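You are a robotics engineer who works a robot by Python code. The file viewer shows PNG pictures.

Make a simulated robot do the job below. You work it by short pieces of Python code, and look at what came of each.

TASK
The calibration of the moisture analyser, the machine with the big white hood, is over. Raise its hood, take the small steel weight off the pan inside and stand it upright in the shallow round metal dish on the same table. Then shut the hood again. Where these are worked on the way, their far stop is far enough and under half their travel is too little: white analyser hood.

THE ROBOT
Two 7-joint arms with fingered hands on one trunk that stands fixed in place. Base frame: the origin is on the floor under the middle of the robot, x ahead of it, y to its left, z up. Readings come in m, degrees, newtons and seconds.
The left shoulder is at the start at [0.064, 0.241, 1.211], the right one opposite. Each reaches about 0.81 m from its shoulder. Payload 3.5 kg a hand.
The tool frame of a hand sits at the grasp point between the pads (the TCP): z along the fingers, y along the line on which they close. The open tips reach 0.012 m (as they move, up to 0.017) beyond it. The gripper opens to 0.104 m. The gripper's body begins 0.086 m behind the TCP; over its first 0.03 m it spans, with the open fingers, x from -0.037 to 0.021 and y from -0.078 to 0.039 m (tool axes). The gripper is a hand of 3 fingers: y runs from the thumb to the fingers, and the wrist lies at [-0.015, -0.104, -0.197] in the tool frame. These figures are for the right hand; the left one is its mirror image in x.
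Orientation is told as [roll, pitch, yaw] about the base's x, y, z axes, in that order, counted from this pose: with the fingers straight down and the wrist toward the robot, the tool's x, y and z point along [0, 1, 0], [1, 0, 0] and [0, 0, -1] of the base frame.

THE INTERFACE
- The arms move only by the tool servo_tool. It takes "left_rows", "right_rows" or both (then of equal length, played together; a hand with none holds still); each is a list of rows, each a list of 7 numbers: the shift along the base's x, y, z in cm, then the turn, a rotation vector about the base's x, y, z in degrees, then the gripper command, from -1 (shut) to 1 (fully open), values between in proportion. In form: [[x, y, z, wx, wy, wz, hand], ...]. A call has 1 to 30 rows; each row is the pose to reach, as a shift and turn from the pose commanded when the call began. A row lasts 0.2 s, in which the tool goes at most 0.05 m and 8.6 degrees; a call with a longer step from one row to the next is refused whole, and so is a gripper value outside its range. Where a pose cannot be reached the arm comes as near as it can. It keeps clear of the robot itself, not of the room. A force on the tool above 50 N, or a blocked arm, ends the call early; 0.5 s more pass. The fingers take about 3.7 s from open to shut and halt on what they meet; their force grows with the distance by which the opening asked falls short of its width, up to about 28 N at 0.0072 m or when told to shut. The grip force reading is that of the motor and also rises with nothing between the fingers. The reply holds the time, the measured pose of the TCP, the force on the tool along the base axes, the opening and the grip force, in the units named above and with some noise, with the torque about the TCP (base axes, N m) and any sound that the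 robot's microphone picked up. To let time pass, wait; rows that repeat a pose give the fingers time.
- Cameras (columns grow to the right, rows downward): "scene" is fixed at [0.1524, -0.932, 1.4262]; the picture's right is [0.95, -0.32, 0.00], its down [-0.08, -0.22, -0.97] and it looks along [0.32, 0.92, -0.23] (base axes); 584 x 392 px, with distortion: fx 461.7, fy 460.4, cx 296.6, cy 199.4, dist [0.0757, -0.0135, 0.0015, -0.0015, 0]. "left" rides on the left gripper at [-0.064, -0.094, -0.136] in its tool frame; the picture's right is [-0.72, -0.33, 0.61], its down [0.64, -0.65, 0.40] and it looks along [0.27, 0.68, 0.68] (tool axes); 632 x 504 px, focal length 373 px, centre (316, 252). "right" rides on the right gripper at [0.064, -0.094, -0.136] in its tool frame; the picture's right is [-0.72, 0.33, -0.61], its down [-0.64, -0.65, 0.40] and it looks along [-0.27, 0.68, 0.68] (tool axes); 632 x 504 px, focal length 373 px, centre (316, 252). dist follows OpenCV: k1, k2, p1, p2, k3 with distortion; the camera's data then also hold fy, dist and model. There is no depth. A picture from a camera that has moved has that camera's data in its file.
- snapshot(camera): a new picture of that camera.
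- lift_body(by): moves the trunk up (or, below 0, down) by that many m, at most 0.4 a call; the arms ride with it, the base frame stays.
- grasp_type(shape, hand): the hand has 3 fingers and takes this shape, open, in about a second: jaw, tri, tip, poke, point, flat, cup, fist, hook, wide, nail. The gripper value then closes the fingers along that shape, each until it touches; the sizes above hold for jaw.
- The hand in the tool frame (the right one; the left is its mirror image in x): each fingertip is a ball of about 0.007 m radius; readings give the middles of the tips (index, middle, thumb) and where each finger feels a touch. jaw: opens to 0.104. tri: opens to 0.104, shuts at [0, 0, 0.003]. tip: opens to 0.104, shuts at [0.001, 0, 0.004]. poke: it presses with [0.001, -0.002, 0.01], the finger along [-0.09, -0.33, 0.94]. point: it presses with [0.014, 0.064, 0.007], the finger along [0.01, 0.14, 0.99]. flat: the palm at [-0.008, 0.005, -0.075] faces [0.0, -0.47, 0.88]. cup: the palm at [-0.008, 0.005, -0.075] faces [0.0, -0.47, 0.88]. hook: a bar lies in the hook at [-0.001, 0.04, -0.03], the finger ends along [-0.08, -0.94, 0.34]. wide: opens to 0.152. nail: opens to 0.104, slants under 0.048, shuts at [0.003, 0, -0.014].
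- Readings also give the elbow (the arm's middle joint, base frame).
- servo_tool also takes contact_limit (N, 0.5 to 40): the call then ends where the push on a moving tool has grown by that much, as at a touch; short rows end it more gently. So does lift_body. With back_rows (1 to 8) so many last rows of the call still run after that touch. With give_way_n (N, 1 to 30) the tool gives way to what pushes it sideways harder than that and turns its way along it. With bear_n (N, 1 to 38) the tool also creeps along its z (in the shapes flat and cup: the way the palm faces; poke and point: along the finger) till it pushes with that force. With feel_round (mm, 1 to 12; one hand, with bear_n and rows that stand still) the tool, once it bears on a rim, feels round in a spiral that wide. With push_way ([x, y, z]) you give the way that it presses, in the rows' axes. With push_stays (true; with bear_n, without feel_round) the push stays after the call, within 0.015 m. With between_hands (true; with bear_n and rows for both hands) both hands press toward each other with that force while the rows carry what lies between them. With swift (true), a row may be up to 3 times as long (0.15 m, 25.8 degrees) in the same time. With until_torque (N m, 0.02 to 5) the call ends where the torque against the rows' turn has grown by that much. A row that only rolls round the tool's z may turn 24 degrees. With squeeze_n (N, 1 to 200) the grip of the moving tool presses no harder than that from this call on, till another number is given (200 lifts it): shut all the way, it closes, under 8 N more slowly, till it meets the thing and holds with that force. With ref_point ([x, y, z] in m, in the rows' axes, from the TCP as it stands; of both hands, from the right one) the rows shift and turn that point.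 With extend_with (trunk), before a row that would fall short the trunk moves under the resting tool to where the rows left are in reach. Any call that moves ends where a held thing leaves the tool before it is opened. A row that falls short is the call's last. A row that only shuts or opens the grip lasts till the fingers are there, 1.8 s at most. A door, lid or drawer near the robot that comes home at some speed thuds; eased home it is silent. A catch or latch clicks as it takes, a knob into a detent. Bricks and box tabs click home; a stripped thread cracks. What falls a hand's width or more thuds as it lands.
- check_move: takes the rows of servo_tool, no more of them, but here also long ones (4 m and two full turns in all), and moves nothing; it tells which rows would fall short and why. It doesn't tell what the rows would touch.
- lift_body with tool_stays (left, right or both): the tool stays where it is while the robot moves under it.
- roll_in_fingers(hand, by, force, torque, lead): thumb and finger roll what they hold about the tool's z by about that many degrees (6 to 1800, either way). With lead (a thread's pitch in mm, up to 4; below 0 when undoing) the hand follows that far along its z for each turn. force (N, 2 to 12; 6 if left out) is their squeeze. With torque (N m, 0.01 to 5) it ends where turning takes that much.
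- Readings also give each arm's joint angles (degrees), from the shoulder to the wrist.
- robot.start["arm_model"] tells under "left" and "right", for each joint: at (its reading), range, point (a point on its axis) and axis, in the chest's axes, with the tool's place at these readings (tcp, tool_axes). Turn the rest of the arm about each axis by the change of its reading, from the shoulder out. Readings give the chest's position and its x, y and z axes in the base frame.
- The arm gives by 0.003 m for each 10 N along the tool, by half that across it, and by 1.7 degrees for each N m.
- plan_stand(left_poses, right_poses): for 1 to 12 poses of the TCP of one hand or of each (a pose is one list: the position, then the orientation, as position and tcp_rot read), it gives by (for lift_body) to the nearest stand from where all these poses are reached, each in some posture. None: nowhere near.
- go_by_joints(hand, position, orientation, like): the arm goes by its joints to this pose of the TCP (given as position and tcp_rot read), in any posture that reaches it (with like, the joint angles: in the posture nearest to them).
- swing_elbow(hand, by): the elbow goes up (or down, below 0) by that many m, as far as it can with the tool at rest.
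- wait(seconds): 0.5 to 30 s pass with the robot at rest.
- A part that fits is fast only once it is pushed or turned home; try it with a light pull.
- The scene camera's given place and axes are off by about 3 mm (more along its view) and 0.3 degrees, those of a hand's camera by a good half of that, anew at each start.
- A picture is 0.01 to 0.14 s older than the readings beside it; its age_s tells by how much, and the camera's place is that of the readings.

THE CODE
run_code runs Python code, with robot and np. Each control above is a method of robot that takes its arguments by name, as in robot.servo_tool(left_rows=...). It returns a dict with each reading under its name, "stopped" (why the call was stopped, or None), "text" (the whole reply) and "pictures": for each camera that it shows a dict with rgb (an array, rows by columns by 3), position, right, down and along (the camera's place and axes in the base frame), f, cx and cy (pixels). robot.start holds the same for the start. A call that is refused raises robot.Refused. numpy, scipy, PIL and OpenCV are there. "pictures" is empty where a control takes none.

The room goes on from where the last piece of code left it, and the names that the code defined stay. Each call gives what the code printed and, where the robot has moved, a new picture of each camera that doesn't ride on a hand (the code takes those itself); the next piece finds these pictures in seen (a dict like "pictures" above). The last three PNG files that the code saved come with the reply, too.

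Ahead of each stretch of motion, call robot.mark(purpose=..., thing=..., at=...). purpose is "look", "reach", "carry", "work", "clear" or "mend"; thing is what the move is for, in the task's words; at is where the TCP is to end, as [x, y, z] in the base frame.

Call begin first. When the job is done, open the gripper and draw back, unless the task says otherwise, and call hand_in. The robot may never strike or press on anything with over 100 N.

Request:
begin()

```text
The code runs in /workdir/runs/start0.
clock: 0.0
left_position: [0.3964, 0.4131, 1.4241]
left_tcp_rot: [0.0, 0.0, 0.0]
left_ft_force: [0.0, 0.1, -0.5]
left_ft_torque: [0.01, 0.0, 0.01]
left_opening: 0.1039
left_grip_force: 0.1
left_shape: jaw
left_fingertips: [[-0.0062, 0.0584, 0.0035], [0.0116, 0.0587, 0.0047], [0.0004, -0.0585, 0.0012]]
left_joint angles: [154.0, 55.5, -83.7, 71.1, 93.7, -115.2, 17.0]
left_elbow: [0.1674, 0.4738, 1.3755]
right_position: [0.4857, -0.0392, 1.3982]
right_tcp_rot: [0.0, -0.1, 0.0]
right_ft_force: [-0.3, -0.3, 0.0]
right_ft_torque: [-0.01, -0.01, -0.03]
right_opening: 0.1035
right_grip_force: 0.0
right_shape: jaw
right_fingertips: [[0.0061, 0.0585, 0.0032], [-0.011, 0.0597, 0.0036], [-0.0006, -0.0588, 0.0017]]
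right_joint angles: [139.1, 6.6, -73.3, 59.0, -94.6, 107.4, -127.5]
right_elbow: [0.2817, -0.249, 1.4214]
trunk travel left (down, up): [-0.308, 0.447]
chest position: [0.0438, 0.001, 1.2131]
chest axes: [[0.9926, 0.0, -0.1214], [0.0, 1.0, 0.0], [0.1214, 0.0, 0.9926]]
at 0 s; pictures: scene
```

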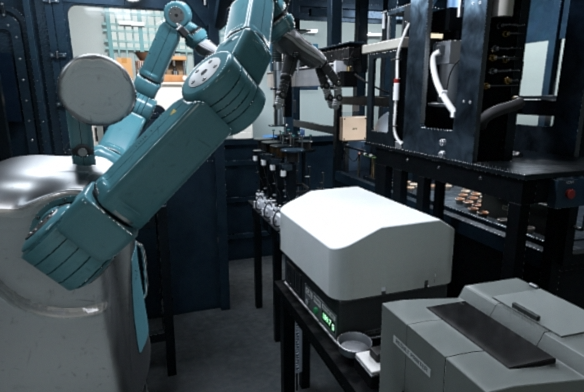

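```python
from PIL import Image
import cv2, json
def save(p,name,scale=1,box=None):
    im=Image.fromarray(p['rgb'])
    if box: im=im.crop(box)
    if scale!=1: im=im.resize((int(im.width*scale),int(im.height*scale)),Image.LANCZOS)
    im.save(name)
P={}
for c in ['scene','left','right']:
    r=robot.snapshot(camera=c)
    p=r['pictures'][c];P[c]=p
    print(c,{k:v for k,v in p.items() if k!='rgb'})
    save(p,c+'.png',2)
print(robot.start['arm_model'])
print(robot.start.keys())
```

```text
scene {'position': array([ 0.1524, -0.932 ,  1.4262]), 'right': array([ 0.946 , -0.3241,  0.    ]), 'down': array([-0.0756, -0.2206, -0.9724]), 'along': array([ 0.3151,  0.92  , -0.2332]), 'f': 461.7, 'cx': 296.6, 'cy': 199.4, 'fy': 460.4, 'dist': array([ 0.0757, -0.0135,  0.0015, -0.0015,  0.    ]), 'model': 'radial', 'age_s': 0.093}
left {'position': array([0.3038, 0.348 , 1.5598]), 'right': array([-0.3264, -0.7194, -0.6131]), 'down': array([-0.6532,  0.6405, -0.4039]), 'along': array([ 0.6833,  0.2687, -0.6789]), 'f': 373.1, 'cx': 316.0, 'cy': 252.0, 'age_s': 0.084}
right {'position': array([0.3926, 0.0247, 1.5354]), 'right': array([ 0.3263, -0.7187,  0.614 ]), 'down': array([-0.6527, -0.6411, -0.4036]), 'along': array([ 0.6837, -0.269 , -0.6783]), 'f': 373.1, 'cx': 316.0, 'cy': 252.0, 'age_s': 0.084}
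{'left': {'at': [153.97, 55.52, -83.72, 71.06, 93.73, -115.17, 17.02], 'range': [[-66.0, 170.0], [-23.0, 147.0], [-147.0, 147.0], [2.0, 144.0], [-164.0, 164.0], [-115.0, 115.0], [-172.0, 172.0]], 'point': [[0.02, 0.1735, 0.0], [0.02, 0.2405, 0.0], [0.0425, 0.3151, 0.046], [0.1024, 0.473, 0.176], [0.1359, 0.477, 0.2633], [0.198, 0.4269, 0.435], [0.2361, 0.4269, 0.3954]], 'axis': [[0.0, -1.0, 0.0], [-0.8986, 0.0, 0.4388], [-0.2484, -0.8243, -0.5087], [0.9328, -0.0619, -0.3551], [-0.3277, 0.2647, -0.907], [-0.2105, -0.9563, -0.203], [-0.6942, 0.0, 0.7197]], 'slides': [False, False, False, False, False, False, False], 'tcp': [0.3256, 0.4118, 0.2518], 'tool_axes': [[-0.0002, 1.0, -0.0002], [0.9926, 0.0002, 0.1213], [0.1213, -0.0001, -0.9926]]}, 'right': {'at': [139.07, 6.62, -73.32, 59.03, -94.58, 107.41, -127.51], 'range': [[-66.0, 170.0], [-23.0, 147.0], [-147.0, 147.0], [2.0, 144.0], [-164.0, 164.0], [-115.0, 115.0], [-172.0, 172.0]], 'point': [[0.02, -0.1735, 0.0], [0.02, -0.2405, 0.0], [0.0789, -0.2509, 0.0679], [0.2121, -0.2479, 0.2341], [0.2491, -0.1974, 0.3037], [0.289, -0.0542, 0.4209], [0.3272, -0.0542, 0.3813]], 'axis': [[0.0, -1.0, 0.0], [0.7555, 0.0, -0.6552], [0.6508, -0.1152, 0.7505], [-0.7454, -0.285, 0.6026], [0.211, 0.7566, 0.6189], [-0.5708, 0.6094, -0.5503], [0.694, -0.0001, -0.72]], 'slides': [False, False, False, False, False, False, False], 'tcp': [0.4166, -0.0391, 0.2377], 'tool_axes': [[0.0006, 1.0, 0.0004], [0.9927, -0.0006, 0.121], [0.121, 0.0003, -0.9927]]}}
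dict_keys(['stopped', 'text', 'clock', 'left_position', 'left_tcp_rot', 'left_ft_force', 'left_ft_torque', 'left_opening', 'left_grip_force', 'left_shape', 'left_fingertips', 'left_joint angles', 'left_elbow', 'right_position', 'right_tcp_rot', 'right_ft_force', 'right_ft_torque', 'right_opening', 'right_grip_force', 'right_shape', 'right_fingertips', 'right_joint angles', 'right_elbow', 'trunk travel left (down, up)', 'chest position', 'chest axes', 'pictures', 'arm_model'])
at 0 s; pictures: scene.png, left.png, right.png
```

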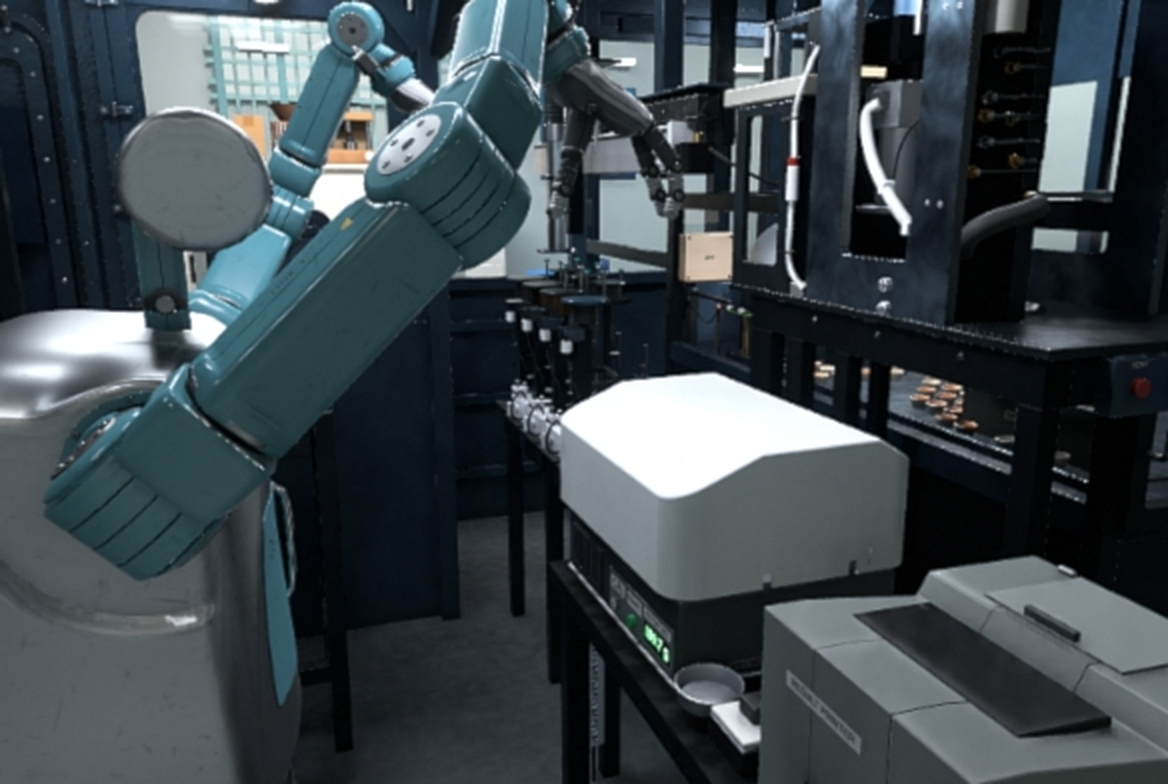

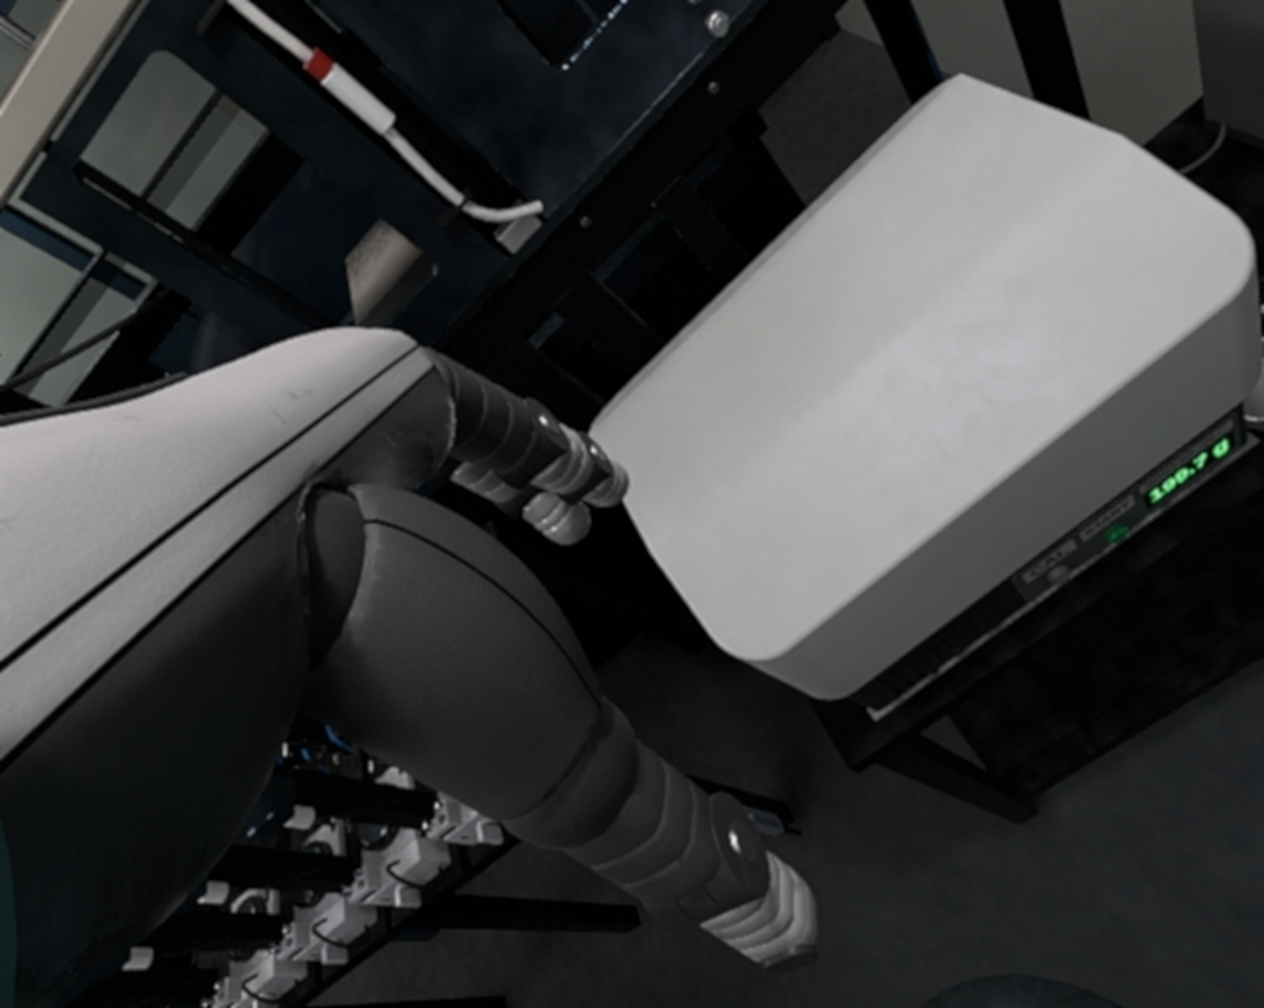

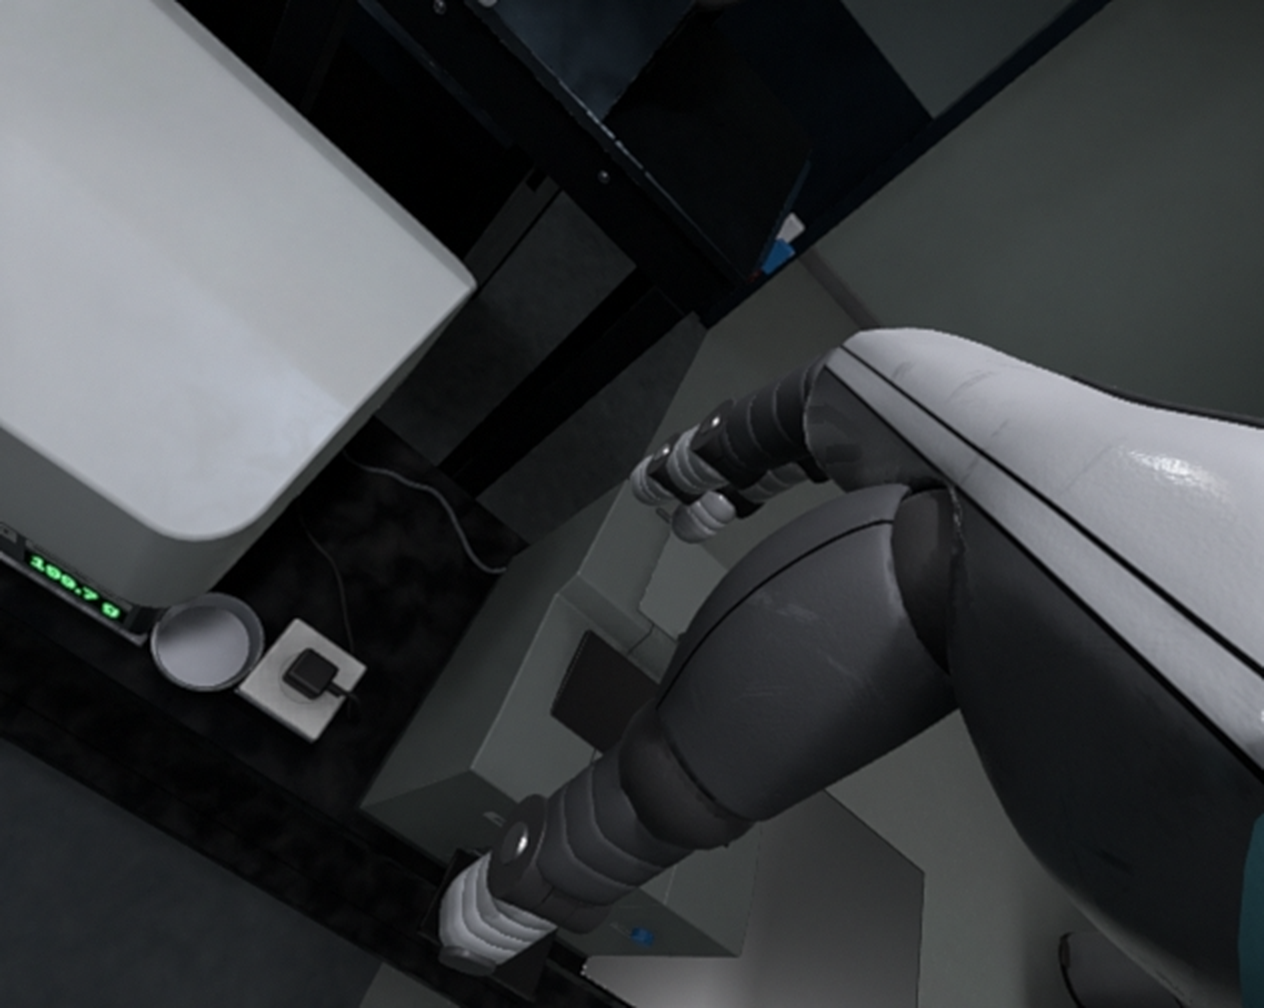

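```python
from PIL import ImageDraw
def ray(p,u,v):
    if 'dist' in p and p.get('dist') is not None:
        K=np.array([[p['f'],0,p['cx']],[0,p.get('fy',p['f']),p['cy']],[0,0,1]])
        x,y=cv2.undistortPoints(np.array([[[u,v]]],float),K,np.array(p['dist'],float))[0,0]
    else:
        x=(u-p['cx'])/p['f'];y=(v-p['cy'])/p['f']
    d=x*np.array(p['right'])+y*np.array(p['down'])+np.array(p['along'])
    return np.array(p['position']),d/np.linalg.norm(d)
def proj(p,X):
    X=np.atleast_2d(np.array(X,float))-p['position']
    R=np.array([p['right'],p['down'],p['along']])
    c=X@R.T
    K=np.array([[p['f'],0,p['cx']],[0,p.get('fy',p['f']),p['cy']],[0,0,1]])
    d=np.array(p['dist'],float) if p.get('dist') is not None else np.zeros(5)
    return cv2.projectPoints(c,np.zeros(3),np.zeros(3),K,d)[0][:,0]
def tri(*obs):
    A=np.zeros((3,3));b=np.zeros(3)
    for p,u,v in obs:
        o,d=ray(p,u,v);M=np.eye(3)-np.outer(d,d);A+=M;b+=M@o
    X=np.linalg.solve(A,b)
    return X.round(4),[ (proj(p,X)[0]-[u,v]).round(1).tolist() for p,u,v in obs]
def onz(p,u,v,z):
    o,d=ray(p,u,v);return o+d*(z-o[2])/d[2]
def zoom(p,box,name,s=6,gamma=0.6,step=10,pts=None):
    a=(255*(p['rgb']/255.)**gamma).astype(np.uint8)
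    x0,y0,x1,y1=box
    im=Image.fromarray(a).crop(box).resize(((x1-x0)*s,(y1-y0)*s),Image.BICUBIC)
    d=ImageDraw.Draw(im)
    for x in range((x0//step+1)*step,x1,step):
        X=(x-x0+.5)*s;d.line([X,0,X,8],fill=(255,255,0));d.text((X-8,9),str(x),fill=(255,255,0))
        for y in range((y0//step+1)*step,y1,step):
            Y=(y-y0+.5)*s;d.point([X,Y],fill=(255,255,0)); d.ellipse([X-1,Y-1,X+1,Y+1],fill=(255,200,0))
    for y in range((y0//step+1)*step,y1,step):
        Y=(y-y0+.5)*s;d.line([0,Y,8,Y],fill=(255,255,0));d.text((10,Y-5),str(y),fill=(255,255,0))
    if pts is not None:
        for u,v in proj(p,pts):
            X=(u-x0+.5)*s;Y=(v-y0+.5)*s;d.ellipse([X-2,Y-2,X+2,Y+2],fill=(255,0,0))
    im.save(name)
zoom(P['scene'],(260,170,480,392),'a.png',5)
zoom(P['left'],(370,150,632,420),'b.png',4)
zoom(P['right'],(0,180,260,420),'c.png',4)
```

```text
at 0 s; pictures: a.png, b.png, c.png
```

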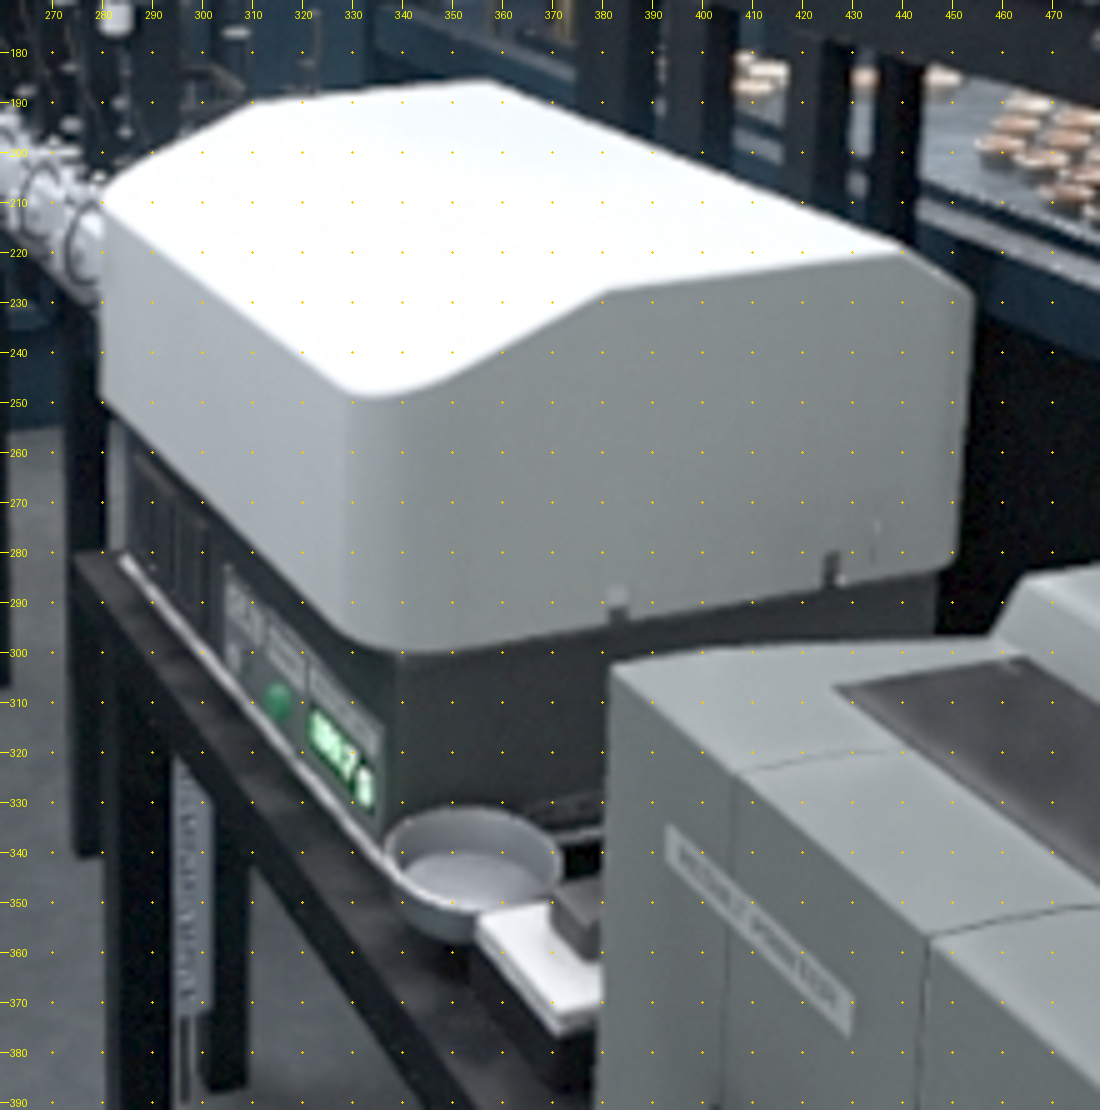

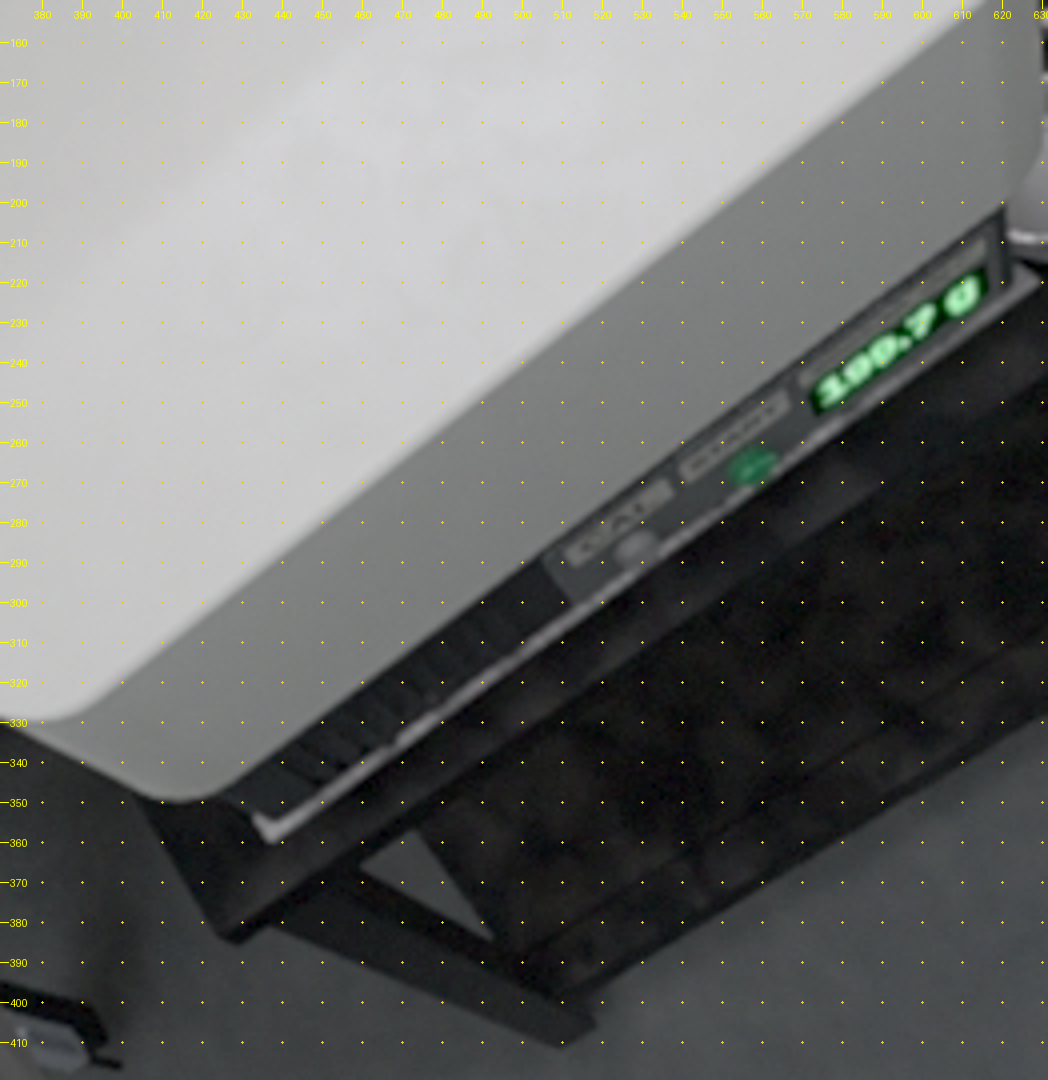

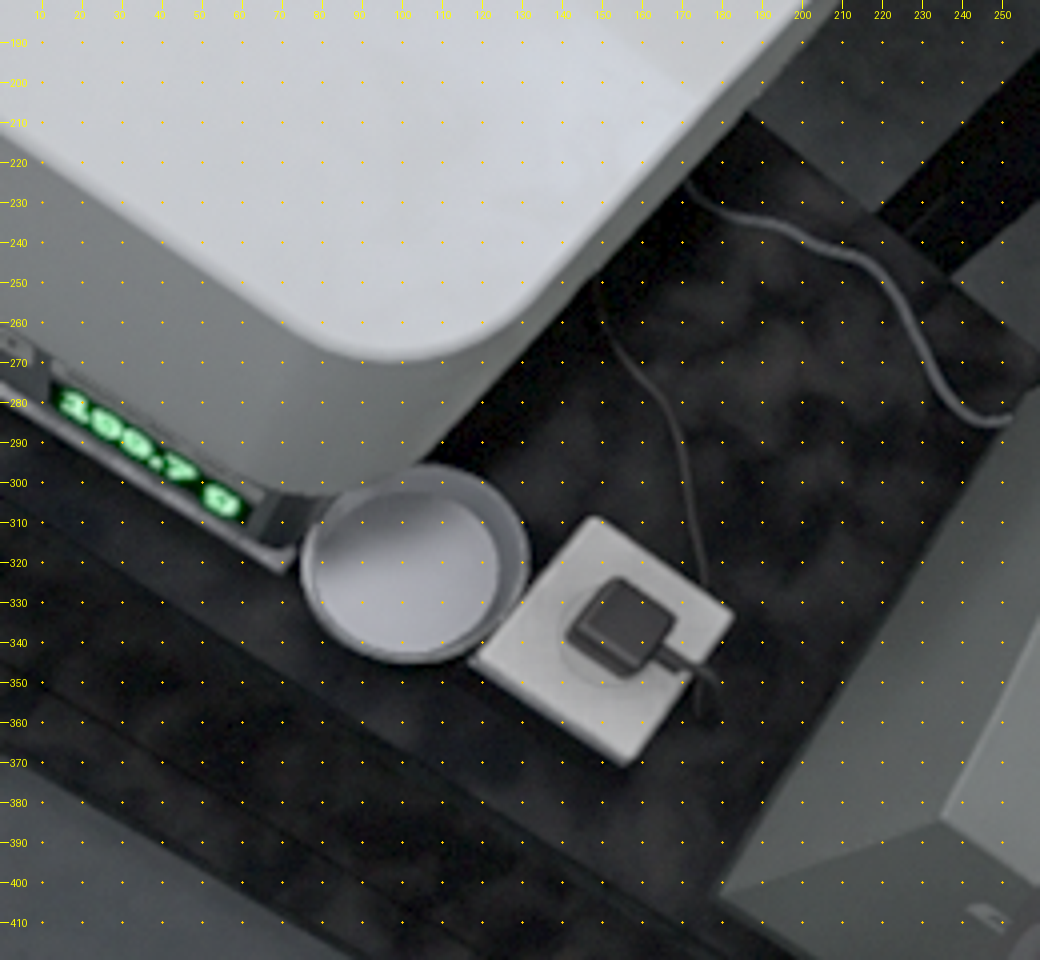

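```python
S,L,Rr=P['scene'],P['left'],P['right']
np.set_printoptions(precision=4,suppress=True,linewidth=150)
print('g',tri((S,332.5,326.5),(L,610,223.5),(Rr,55,304)))
print('green',tri((S,315,309.5),(L,557,266)))
print('plinth FL',tri((S,284,282),(L,437,359)))
print('plinth FR',tri((L,629,219.5),(Rr,70,321.5)))
print('table FL',tri((S,274,281),(L,427,383)))
print('dish rim c',tri((S,354,341.3),(Rr,103.3,320)))
print('hood top back right',tri((S,440,219.5),(L,479,37),(Rr,236,143)))
print('hood crease right',tri((S,381,227.5),(L,562,67),(Rr,176,207)))
print('hood crease left',tri((S,310,190),(L,325,277)))
print('hood top back left',tri((S,358,186),(L,295,217)))
print('socket c',tri((S,355,353),(Rr,117,344)), tri((S,371.5,373.5),(Rr,156,370)))
print('printer corner',tri((S,381.5,302.5),(Rr,235,384)))
zoom(P['left'],(270,20,632,370),'a.png',3,gamma=1.0,step=20)
zoom(P['right'],(0,0,300,330),'b.png',3,gamma=1.0,step=20)
```

```text
g (array([0.62  , 0.1161, 0.8001]), [[2.0, -0.9], [1.0, 1.6], [-1.5, 1.2]])
green (array([0.6119, 0.2287, 0.797 ]), [[1.5, -0.8], [1.7, 2.3]])
plinth FL (array([0.6105, 0.5245, 0.7613]), [[1.6, -0.7], [1.6, 2.8]])
plinth FR (array([0.6222, 0.0812, 0.769 ]), [[0.0, 0.0], [-0.0, -0.0]])
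table FL (array([0.5872, 0.5748, 0.7471]), [[1.4, -0.5], [1.3, 2.4]])
dish rim c (array([0.6453, 0.0416, 0.7914]), [[1.1, -0.4], [-1.6, 1.1]])
hood top back right (array([0.907 , 0.0737, 1.088 ]), [[1.7, -1.4], [1.1, 0.3], [-2.6, 0.6]])
hood crease right (array([0.7263, 0.067 , 1.0841]), [[1.6, -1.1], [1.7, 1.4], [-1.7, 0.2]])
hood crease left (array([0.711 , 0.5407, 1.0863]), [[1.3, -1.1], [1.7, 2.9]])
hood top back left (array([0.8939, 0.5418, 1.0866]), [[0.6, -0.7], [0.8, 1.3]])
socket c (array([ 0.6255, -0.0041,  0.7888]), [[1.0, -0.3], [-1.4, 1.0]]) (array([ 0.626 , -0.0889,  0.787 ]), [[1.1, -0.4], [-1.3, 1.0]])
printer corner (array([ 0.6023, -0.1637,  1.0018]), [[1.6, -0.8], [-2.1, 1.7]])
at 0 s; pictures: a.png, b.png
```

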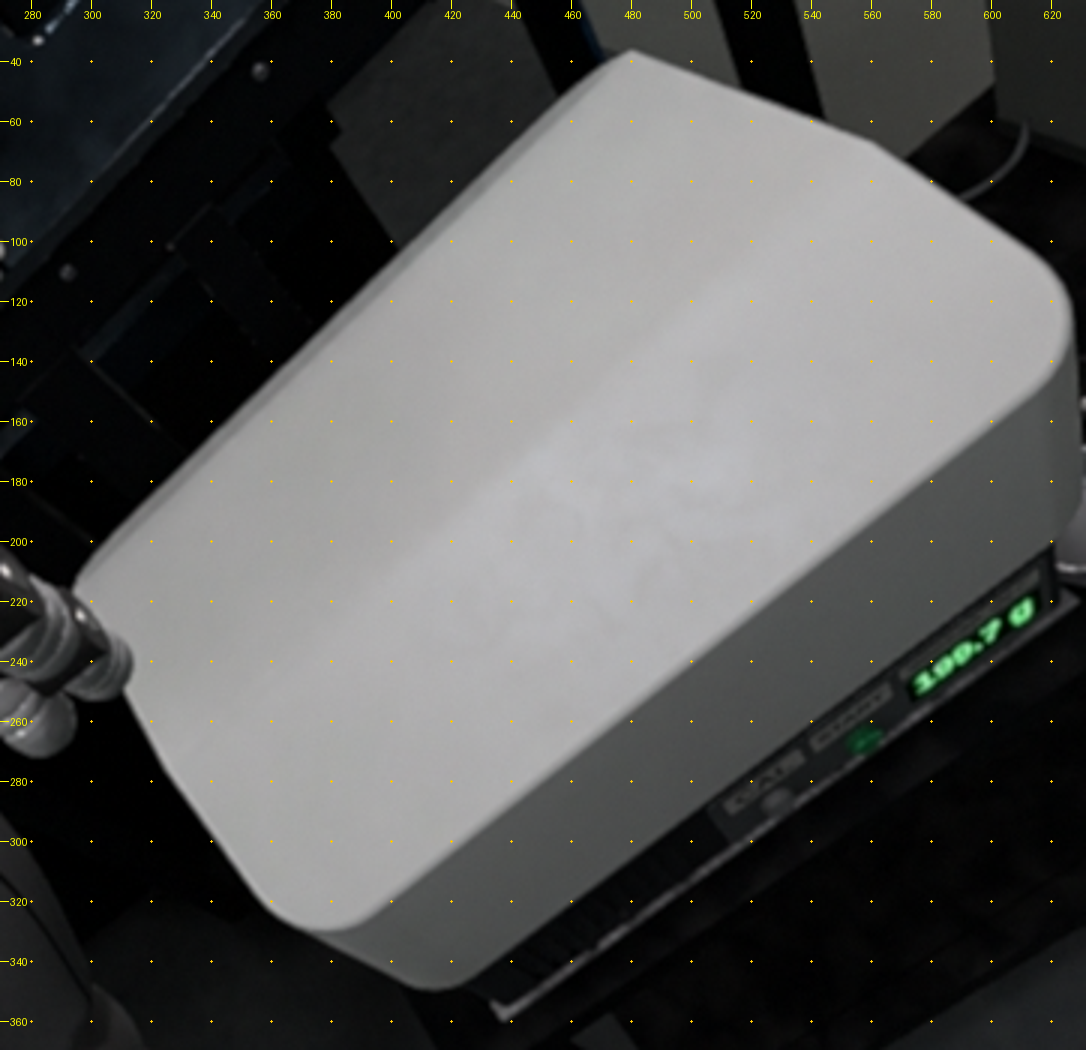

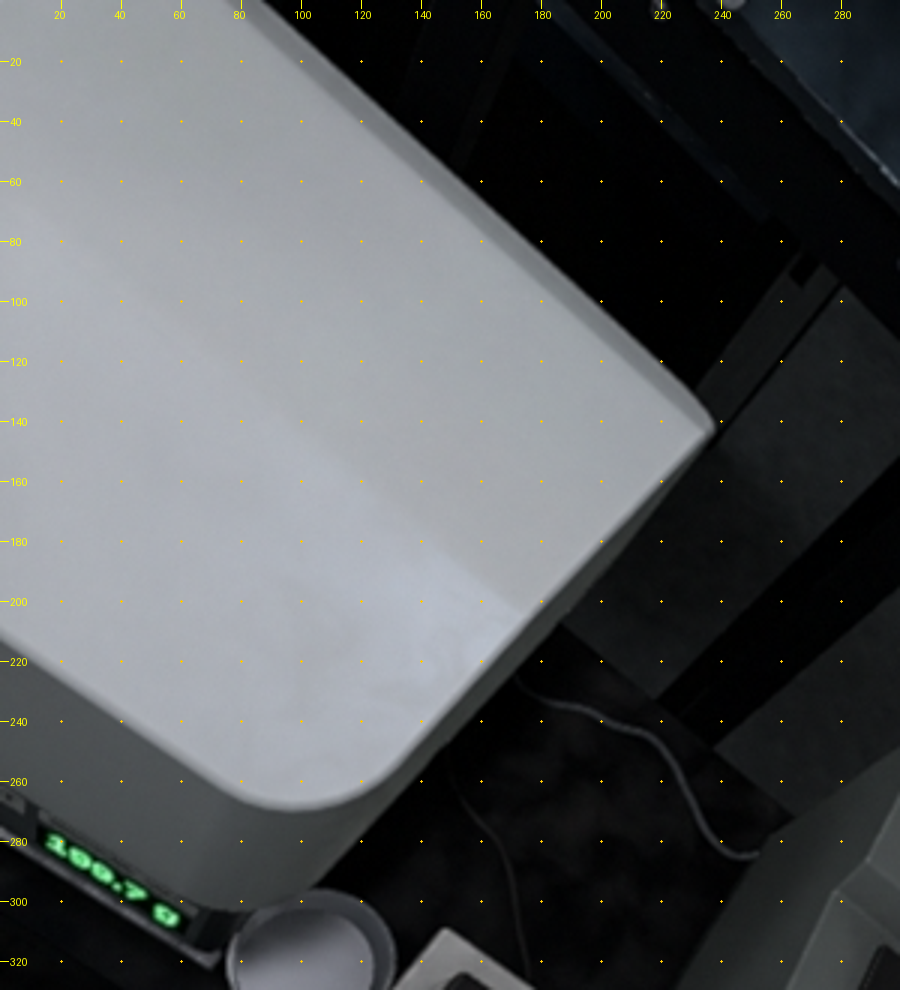

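```python
def snap(c,n=6):
    ps=[robot.snapshot(camera=c)['pictures'][c] for i in range(n)]
    p=dict(ps[-1]);p['rgb']=np.mean([q['rgb'].astype(float) for q in ps],0).round().astype(np.uint8)
    p['f32']=np.mean([q['rgb'].astype(float) for q in ps],0)
    for k in ['position','right','down','along']: p[k]=np.mean([q[k] for q in ps],0)
    return p
S=snap('scene',10);L=snap('left',10);Rr=snap('right',10)
zoom(S,(270,235,400,365),'a.png',8,gamma=0.55)
zoom(S,(360,210,470,320),'b.png',9,gamma=0.6)
zoom(S,(250,0,584,392),'c.png',3,gamma=0.5,step=20)
```

```text
at 0 s; pictures: a.png, b.png, c.png
```

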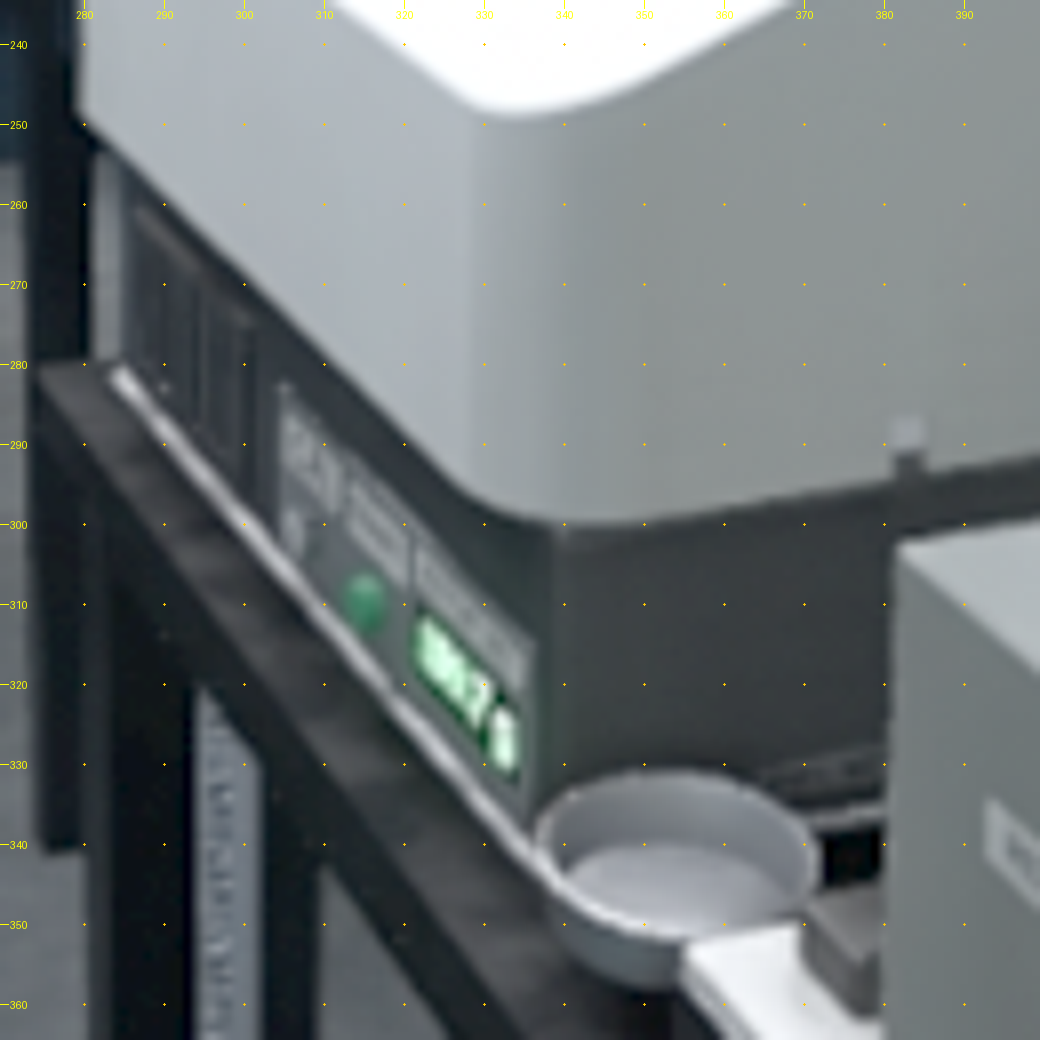

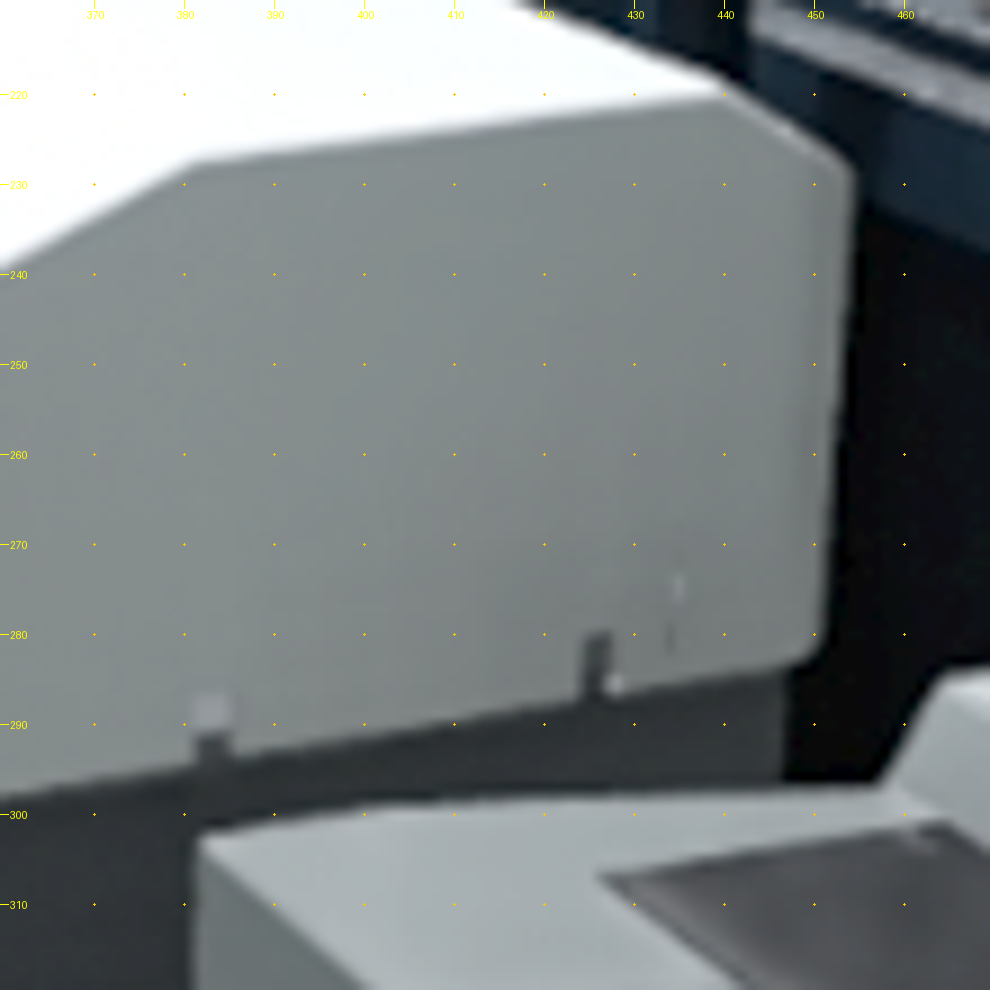

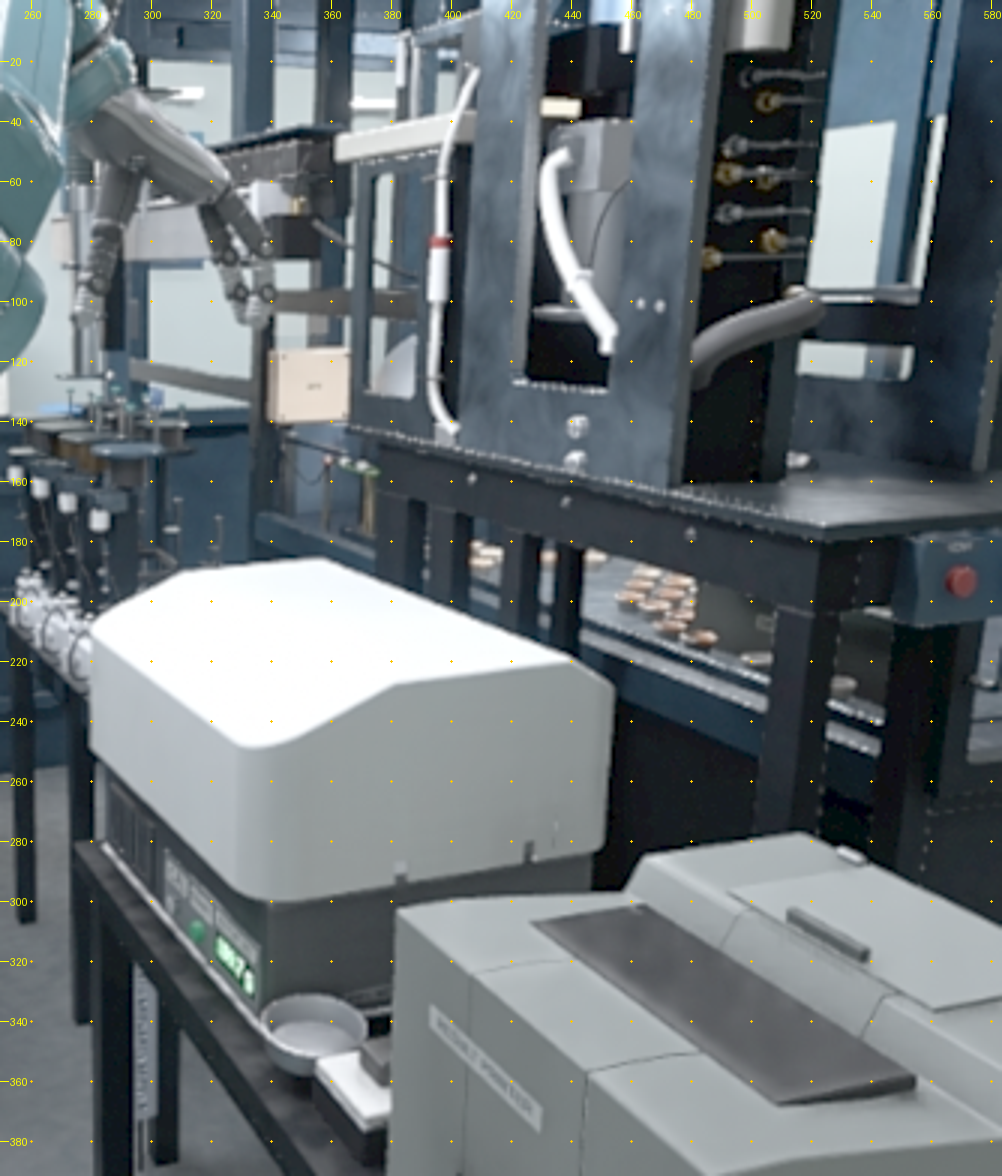

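```python
from scipy.optimize import least_squares
from scipy.spatial.transform import Rotation as Ro
from scipy.ndimage import map_coordinates, gaussian_filter
def edge(p,a,b,n=14,w=3.0):
    g=p['f32'].mean(2) if 'f32' in p else p['rgb'].mean(2)
    a=np.array(a,float);b=np.array(b,float);t=(b-a)/np.linalg.norm(b-a);nn=np.array([-t[1],t[0]])
    out=[]
    for s in np.linspace(0,1,n):
        c=a+(b-a)*s;ks=np.arange(-w,w+.01,.1)
        v=np.mean([map_coordinates(g,[c[1]+ks*nn[1]+j*t[1],c[0]+ks*nn[0]+j*t[0]],order=3,mode='nearest') for j in (-1,0,1)],0)
        dv=np.abs(np.gradient(v));i=dv.argmax();out.append(c+ks[i]*nn)
    return np.array(out)
E={
'botfront':[(0,edge(S,(283,253.5),(324,293))),(1,edge(L,(432,343.5),(612,207.5))),(2,edge(Rr,(5,263),(55,296)))],
'topfront':[(0,edge(S,(283,212.5),(325,244.5))),(1,edge(L,(402,320.5),(605,157))),(2,edge(Rr,(5,216),(65,257)))],
'botright':[(0,np.vstack([edge(S,(355,299),(378,295.5),6),edge(S,(390,293.2),(420,288),7)])),(2,edge(Rr,(112,287),(165,230)))],
'topright':[(0,edge(S,(386,227),(435,220.7))),(2,edge(Rr,(182,200),(225,155))),(1,edge(L,(490,40),(550,62.5)))],
}
pts=[[(0,332.5,326.5),(1,610,223.5),(2,55,304)],[(0,315,309.5),(1,557,266)],[(0,284,282),(1,437,359)],[(1,629,219.5),(2,70,321.5)],
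[(0,354,341.3),(2,103.3,320)],[(0,381,227.5),(1,562,67),(2,176,207)],[(0,310,190),(1,325,277)],[(0,355,353),(2,117,344)],[(0,371.5,373.5),(2,156,370)],[(0,381.5,302.5),(2,235,384)],
[(0,406.5,159),(1,292,110.5)],[(0,438,166.5),(1,356,43.5),(2,219,3)],[(0,479.5,177.5),(2,301.5,88)],[(0,395.5,80.3),(1,159,32)]]
def adj(p,x):
    q=dict(p);R=Ro.from_rotvec(x[:3]).as_matrix()
    for k in ['right','down','along']: q[k]=R@p[k]
    q['position']=p['position']+x[3:6];return q
base=[S,L,Rr]
X0=np.array([tri(*[(base[c],u,v) for c,u,v in o])[0] for o in pts]);print(X0)
def res(x):
    cs=[adj(base[i],x[6*i:6*i+6]) for i in range(3)];X=x[18:].reshape(-1,3);r=[]
    for o,Xi in zip(pts,X):
        for c,u,v in o: r+=list((proj(cs[c],Xi)[0]-[u,v])/0.6)
    for i,s in enumerate([1,.6,.6]):
        r+=list(x[6*i:6*i+3]/np.radians(.25*s))+list(x[6*i+3:6*i+6]/(.003*s))
    return np.array(r)
sol=least_squares(res,np.r_[np.zeros(18),X0.ravel()],loss='soft_l1')
print(np.degrees(sol.x[:18].reshape(3,6)[:,:3]),sol.x[:18].reshape(3,6)[:,3:],sol.x[18:].reshape(-1,3),np.abs(sol.fun).max())
C=[adj(base[i],sol.x[6*i:6*i+6]) for i in range(3)];camadj=sol.x[:18].reshape(3,6)
def fitline(obs,cs,axis):
    # horizontal line; axis=1: x=a+b*(y-.3); axis=0: y=a+b*(x-.75)
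    def r(x):
        if axis==1: o=np.array([x[0],.3,x[2]]);d=np.array([x[1],1,0])
        else: o=np.array([.75,x[0],x[2]]);d=np.array([1,x[1],0])
        out=[]
        for c,uv in obs:
            for u,v in uv:
                oo,dd=ray(cs[c],u,v);n=np.cross(d,dd);out.append((o-oo)@n/np.linalg.norm(n))
        return np.array(out)
    s=least_squares(r,[.6 if axis==1 else .06,0,.9]);return s.x,np.abs(s.fun).max()
for k in E:
    print(k,fitline(E[k],C,1 if 'front' in k else 0),fitline(E[k],base,1 if 'front' in k else 0))
```

```text
[[ 0.62    0.1161  0.8001]
 [ 0.6119  0.2287  0.797 ]
 [ 0.6105  0.5245  0.7613]
 [ 0.6222  0.0812  0.769 ]
 [ 0.6453  0.0416  0.7914]
 [ 0.7263  0.067   1.0841]
 [ 0.711   0.5407  1.0863]
 [ 0.6255 -0.0041  0.7888]
 [ 0.626  -0.0889  0.787 ]
 [ 0.6023 -0.1637  1.0018]
 [ 0.9988  0.4013  1.2005]
 [ 1.0016  0.2315  1.2   ]
 [ 0.9989  0.0512  1.1997]
 [ 0.9727  0.456   1.4551]]
[[ 0.1171  0.0751 -0.3979]
 [ 0.0334  0.0154  0.0028]
 [-0.0234 -0.0358  0.0253]] [[ 0.001  -0.0003  0.0005]
 [-0.0002  0.     -0.0007]
 [-0.0002  0.0001  0.0005]] [[ 0.623   0.1156  0.7997]
 [ 0.6165  0.2283  0.7967]
 [ 0.6162  0.5243  0.7617]
 [ 0.6231  0.0811  0.7663]
 [ 0.649   0.0406  0.7918]
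 [ 0.7307  0.0659  1.0823]
 [ 0.7191  0.542   1.0847]
 [ 0.6289 -0.0051  0.7893]
 [ 0.6294 -0.0901  0.7873]
 [ 0.6061 -0.1653  1.002 ]
 [ 1.0106  0.4017  1.1979]
 [ 1.0115  0.2318  1.1963]
 [ 1.0098  0.0512  1.1978]
 [ 0.9878  0.4581  1.4552]] 1.5915988658806466
botfront (array([ 0.5966, -0.0151,  0.8988]), np.float64(0.00248008941058629)) (array([ 0.6053, -0.0113,  0.8767]), np.float64(0.004188020685883486))
topfront (array([ 0.5989, -0.0203,  1.0301]), np.float64(0.0002569134833169868)) (array([ 0.6076, -0.0162,  1.0129]), np.float64(0.0021854862296244617))
botright (array([0.0658, 0.0225, 0.8976]), np.float64(0.0007009646310926995)) (array([0.0658, 0.0249, 0.8977]), np.float64(0.0006568545375279908))
topright (array([0.0665, 0.0261, 1.0834]), np.float64(0.0011908815592885935)) (array([0.0661, 0.0256, 1.0836]), np.float64(0.0013195527906053946))
at 0 s; pictures: none, as the robot has not moved
```

```python
R0=np.array([[0,1,0],[1,0,0],[0,0,-1.]]).T
def Rof(rpy): return Ro.from_euler('xyz',rpy,degrees=True).as_matrix()@R0
def rpyof(R): return Ro.from_matrix(R@R0.T).as_euler('xyz',degrees=True)
def onplane(p,u,v,n,pt):
    o,d=ray(p,u,v);n=np.array(n,float);return o+d*((np.array(pt)-o)@n)/(d@n)
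for uv in [(383,290),(426,283),(428,285.5),(435,274),(451,282),(454,229),(440,220),(381,227.5)]:
    print(uv,onplane(C[0],*uv,[-.022,1,0],[.75,.066,0]))
print('body',onplane(C[0],338.5,310,[-.022,1,0],[.75,.09,0]),onplane(C[0],447,290,[-.022,1,0],[.75,.09,0]))
for name,kw in {
 'L closed':dict(left_poses=[[.62,.33,.96,0,-89,0]]),
 'L cage60':dict(left_poses=[[.84,.28,1.225,0,-30,0]]),
 'L cage60b':dict(left_poses=[[.84,.28,1.225,0,-50,0]]),
 'L cage80':dict(left_poses=[[.95,.28,1.24,0,-20,0]]),
 'L far':dict(left_poses=[[.9,.25,1.2,0,-60,0]]),
 'L far2':dict(left_poses=[[.95,.25,1.1,0,-60,0]]),
 'L far3':dict(left_poses=[[1.0,.25,1.0,0,-60,0]]),
 'L lip60':dict(left_poses=[[.78,.3,1.2,0,-110,0]]),
 'L lip80':dict(left_poses=[[.88,.3,1.24,0,-80,0]]),
 'L weight':dict(left_poses=[[.77,.3,.93,0,-30,0]]),
 'L weight0':dict(left_poses=[[.77,.3,.93,0,0,0]]),
 'L dish':dict(left_poses=[[.65,.04,.8,0,-30,0]]),
 'L dish0':dict(left_poses=[[.65,.04,.8,0,0,0]]),
 'R weight':dict(right_poses=[[.77,.3,.93,0,-30,30]]),
 'R lip60':dict(right_poses=[[.78,.13,1.2,0,-80,20]]),
}.items():
    r=robot.plan_stand(**kw);print(name,r['text'])
```

```text
(383, 290) [0.7439 0.0659 0.9088]
(426, 283) [0.878  0.0688 0.9086]
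(428, 285.5) [0.885  0.069  0.9002]
(435, 274) [0.9056 0.0694 0.9309]
(451, 282) [0.9609 0.0706 0.8993]
(454, 229) [0.9576 0.0706 1.0544]
(440, 220) [0.91   0.0695 1.0846]
(381, 227.5) [0.7306 0.0656 1.0827]
body [0.6261 0.0873 0.8607] [0.9686 0.0948 0.8636]
L closed by: -0.1
L cage60 by: None
L cage60b by: -0.1
L cage80 by: None
L far by: None
L far2 by: None
L far3 by: None
L lip60 by: -0.3
L lip80 by: None
L weight by: -0.2
L weight0 by: -0.3
L dish by: -0.1
L dish0 by: -0.2
R weight by: None
R lip60 by: -0.2
at 0 s; pictures: scene
```

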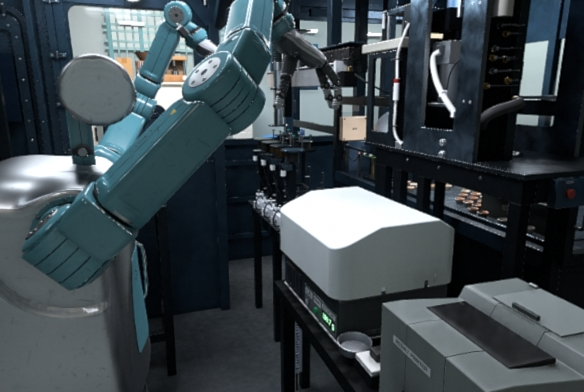

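```python
AM=robot.start['arm_model']
st=robot.start
def chest(r):
    return np.array(r['chest position']),np.array(r['chest axes']).T
def fk(side,q,ch):
    m=AM[side];R=np.eye(3);t=np.zeros(3);pts=[]
    for i in range(7):
        p=np.array(m['point'][i]);a=np.array(m['axis'][i]);a=a/np.linalg.norm(a)
        pts.append(R@p+t)
        Ri=cv2.Rodrigues(a*np.radians(q[i]-m['at'][i]))[0]
        t=t+R@(p-Ri@p);R=R@Ri
    tcp=R@np.array(m['tcp'])+t;Rt=R@np.array(m['tool_axes']).T
    c,A=ch
    return A@tcp+c,A@Rt,np.array(pts)@A.T+c
x,R,pp=fk('left',st['left_joint angles'],chest(st));print(x,R,pp,np.linalg.norm(pp[3]-pp[1]),np.linalg.norm(pp[5]-pp[3]))
def row(r,side,pos,R,g):
    p0=np.array(r[side+'_position']);Rc=Rof(r[side+'_tcp_rot'])
    return list(map(float,np.r_[(np.array(pos)-p0)*100,Ro.from_matrix(R@Rc.T).as_rotvec(degrees=True),g]))
for pose in [[.62,.33,.96,0,-89,0],[.62,.33,.89,0,-70,0],[.84,.28,1.225,0,-50,0],[.78,.3,1.2,0,-80,0]]:
    rr=robot.check_move(left_rows=[row(st,'left',pose[:3],Rof(pose[3:]),1)])
    print(pose,rr['text'])
for z in [.9,1.0,1.1,1.2,1.3,1.4]:
    out=[]
    for x in [.80,.82,.84,.86,.88,.90,.92,.94,.96,.98]:
        pit=-53-np.degrees(np.arctan2(z-1.1,.8))
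        out.append(robot.plan_stand(left_poses=[[x,.24,z,0,float(pit),0]])['by'])
    print(z,out)
```

```text
[0.3974 0.4127 1.4237] [[ 0.0002  1.      0.0004]
 [ 1.     -0.0002  0.0013]
 [ 0.0012  0.0004 -1.    ]] [[0.0637 0.1745 1.2107]
 [0.0637 0.2415 1.2107]
 [0.0916 0.3161 1.2536]
 [0.1668 0.4739 1.3755]
 [0.2105 0.4778 1.4581]
 [0.2929 0.4276 1.621 ]
 [0.3259 0.4276 1.5771]] 0.30302101280813304 0.27990179902617546
[0.62, 0.33, 0.96, 0, -89, 0] every row is in reach
left fingertips at the last pose, as now bent (base frame): [[0.625, 0.323, 1.018], [0.626, 0.34, 1.019], [0.622, 0.329, 0.901]]
[0.62, 0.33, 0.89, 0, -70, 0] every row is in reach
left fingertips at the last pose, as now bent (base frame): [[0.644, 0.323, 0.943], [0.645, 0.34, 0.944], [0.603, 0.329, 0.834]]
[0.84, 0.28, 1.225, 0, -50, 0] every row is in reach
left fingertips at the last pose, as now bent (base frame): [[0.881, 0.273, 1.267], [0.882, 0.29, 1.268], [0.805, 0.279, 1.178]]
[0.78, 0.3, 1.2, 0, -80, 0] every row is in reach
left fingertips at the last pose, as now bent (base frame): [[0.794, 0.293, 1.256], [0.795, 0.31, 1.257], [0.773, 0.299, 1.141]]
0.9 [-0.2, -0.3, -0.3, -0.3, -0.3, -0.3, -0.3, None, None, None]
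1.0 [-0.2, -0.3, -0.3, -0.3, -0.3, -0.3, -0.3, None, None, None]
1.1 [-0.2, -0.2, -0.3, -0.3, -0.3, -0.3, None, None, None, None]
1.2 [-0.2, -0.2, -0.2, -0.2, None, None, None, None, None, None]
1.3 [-0.1, -0.1, -0.1, None, None, None, None, None, None, None]
1.4 [0.0, None, None, None, None, None, None, None, None, None]
at 0 s; pictures: scene
```

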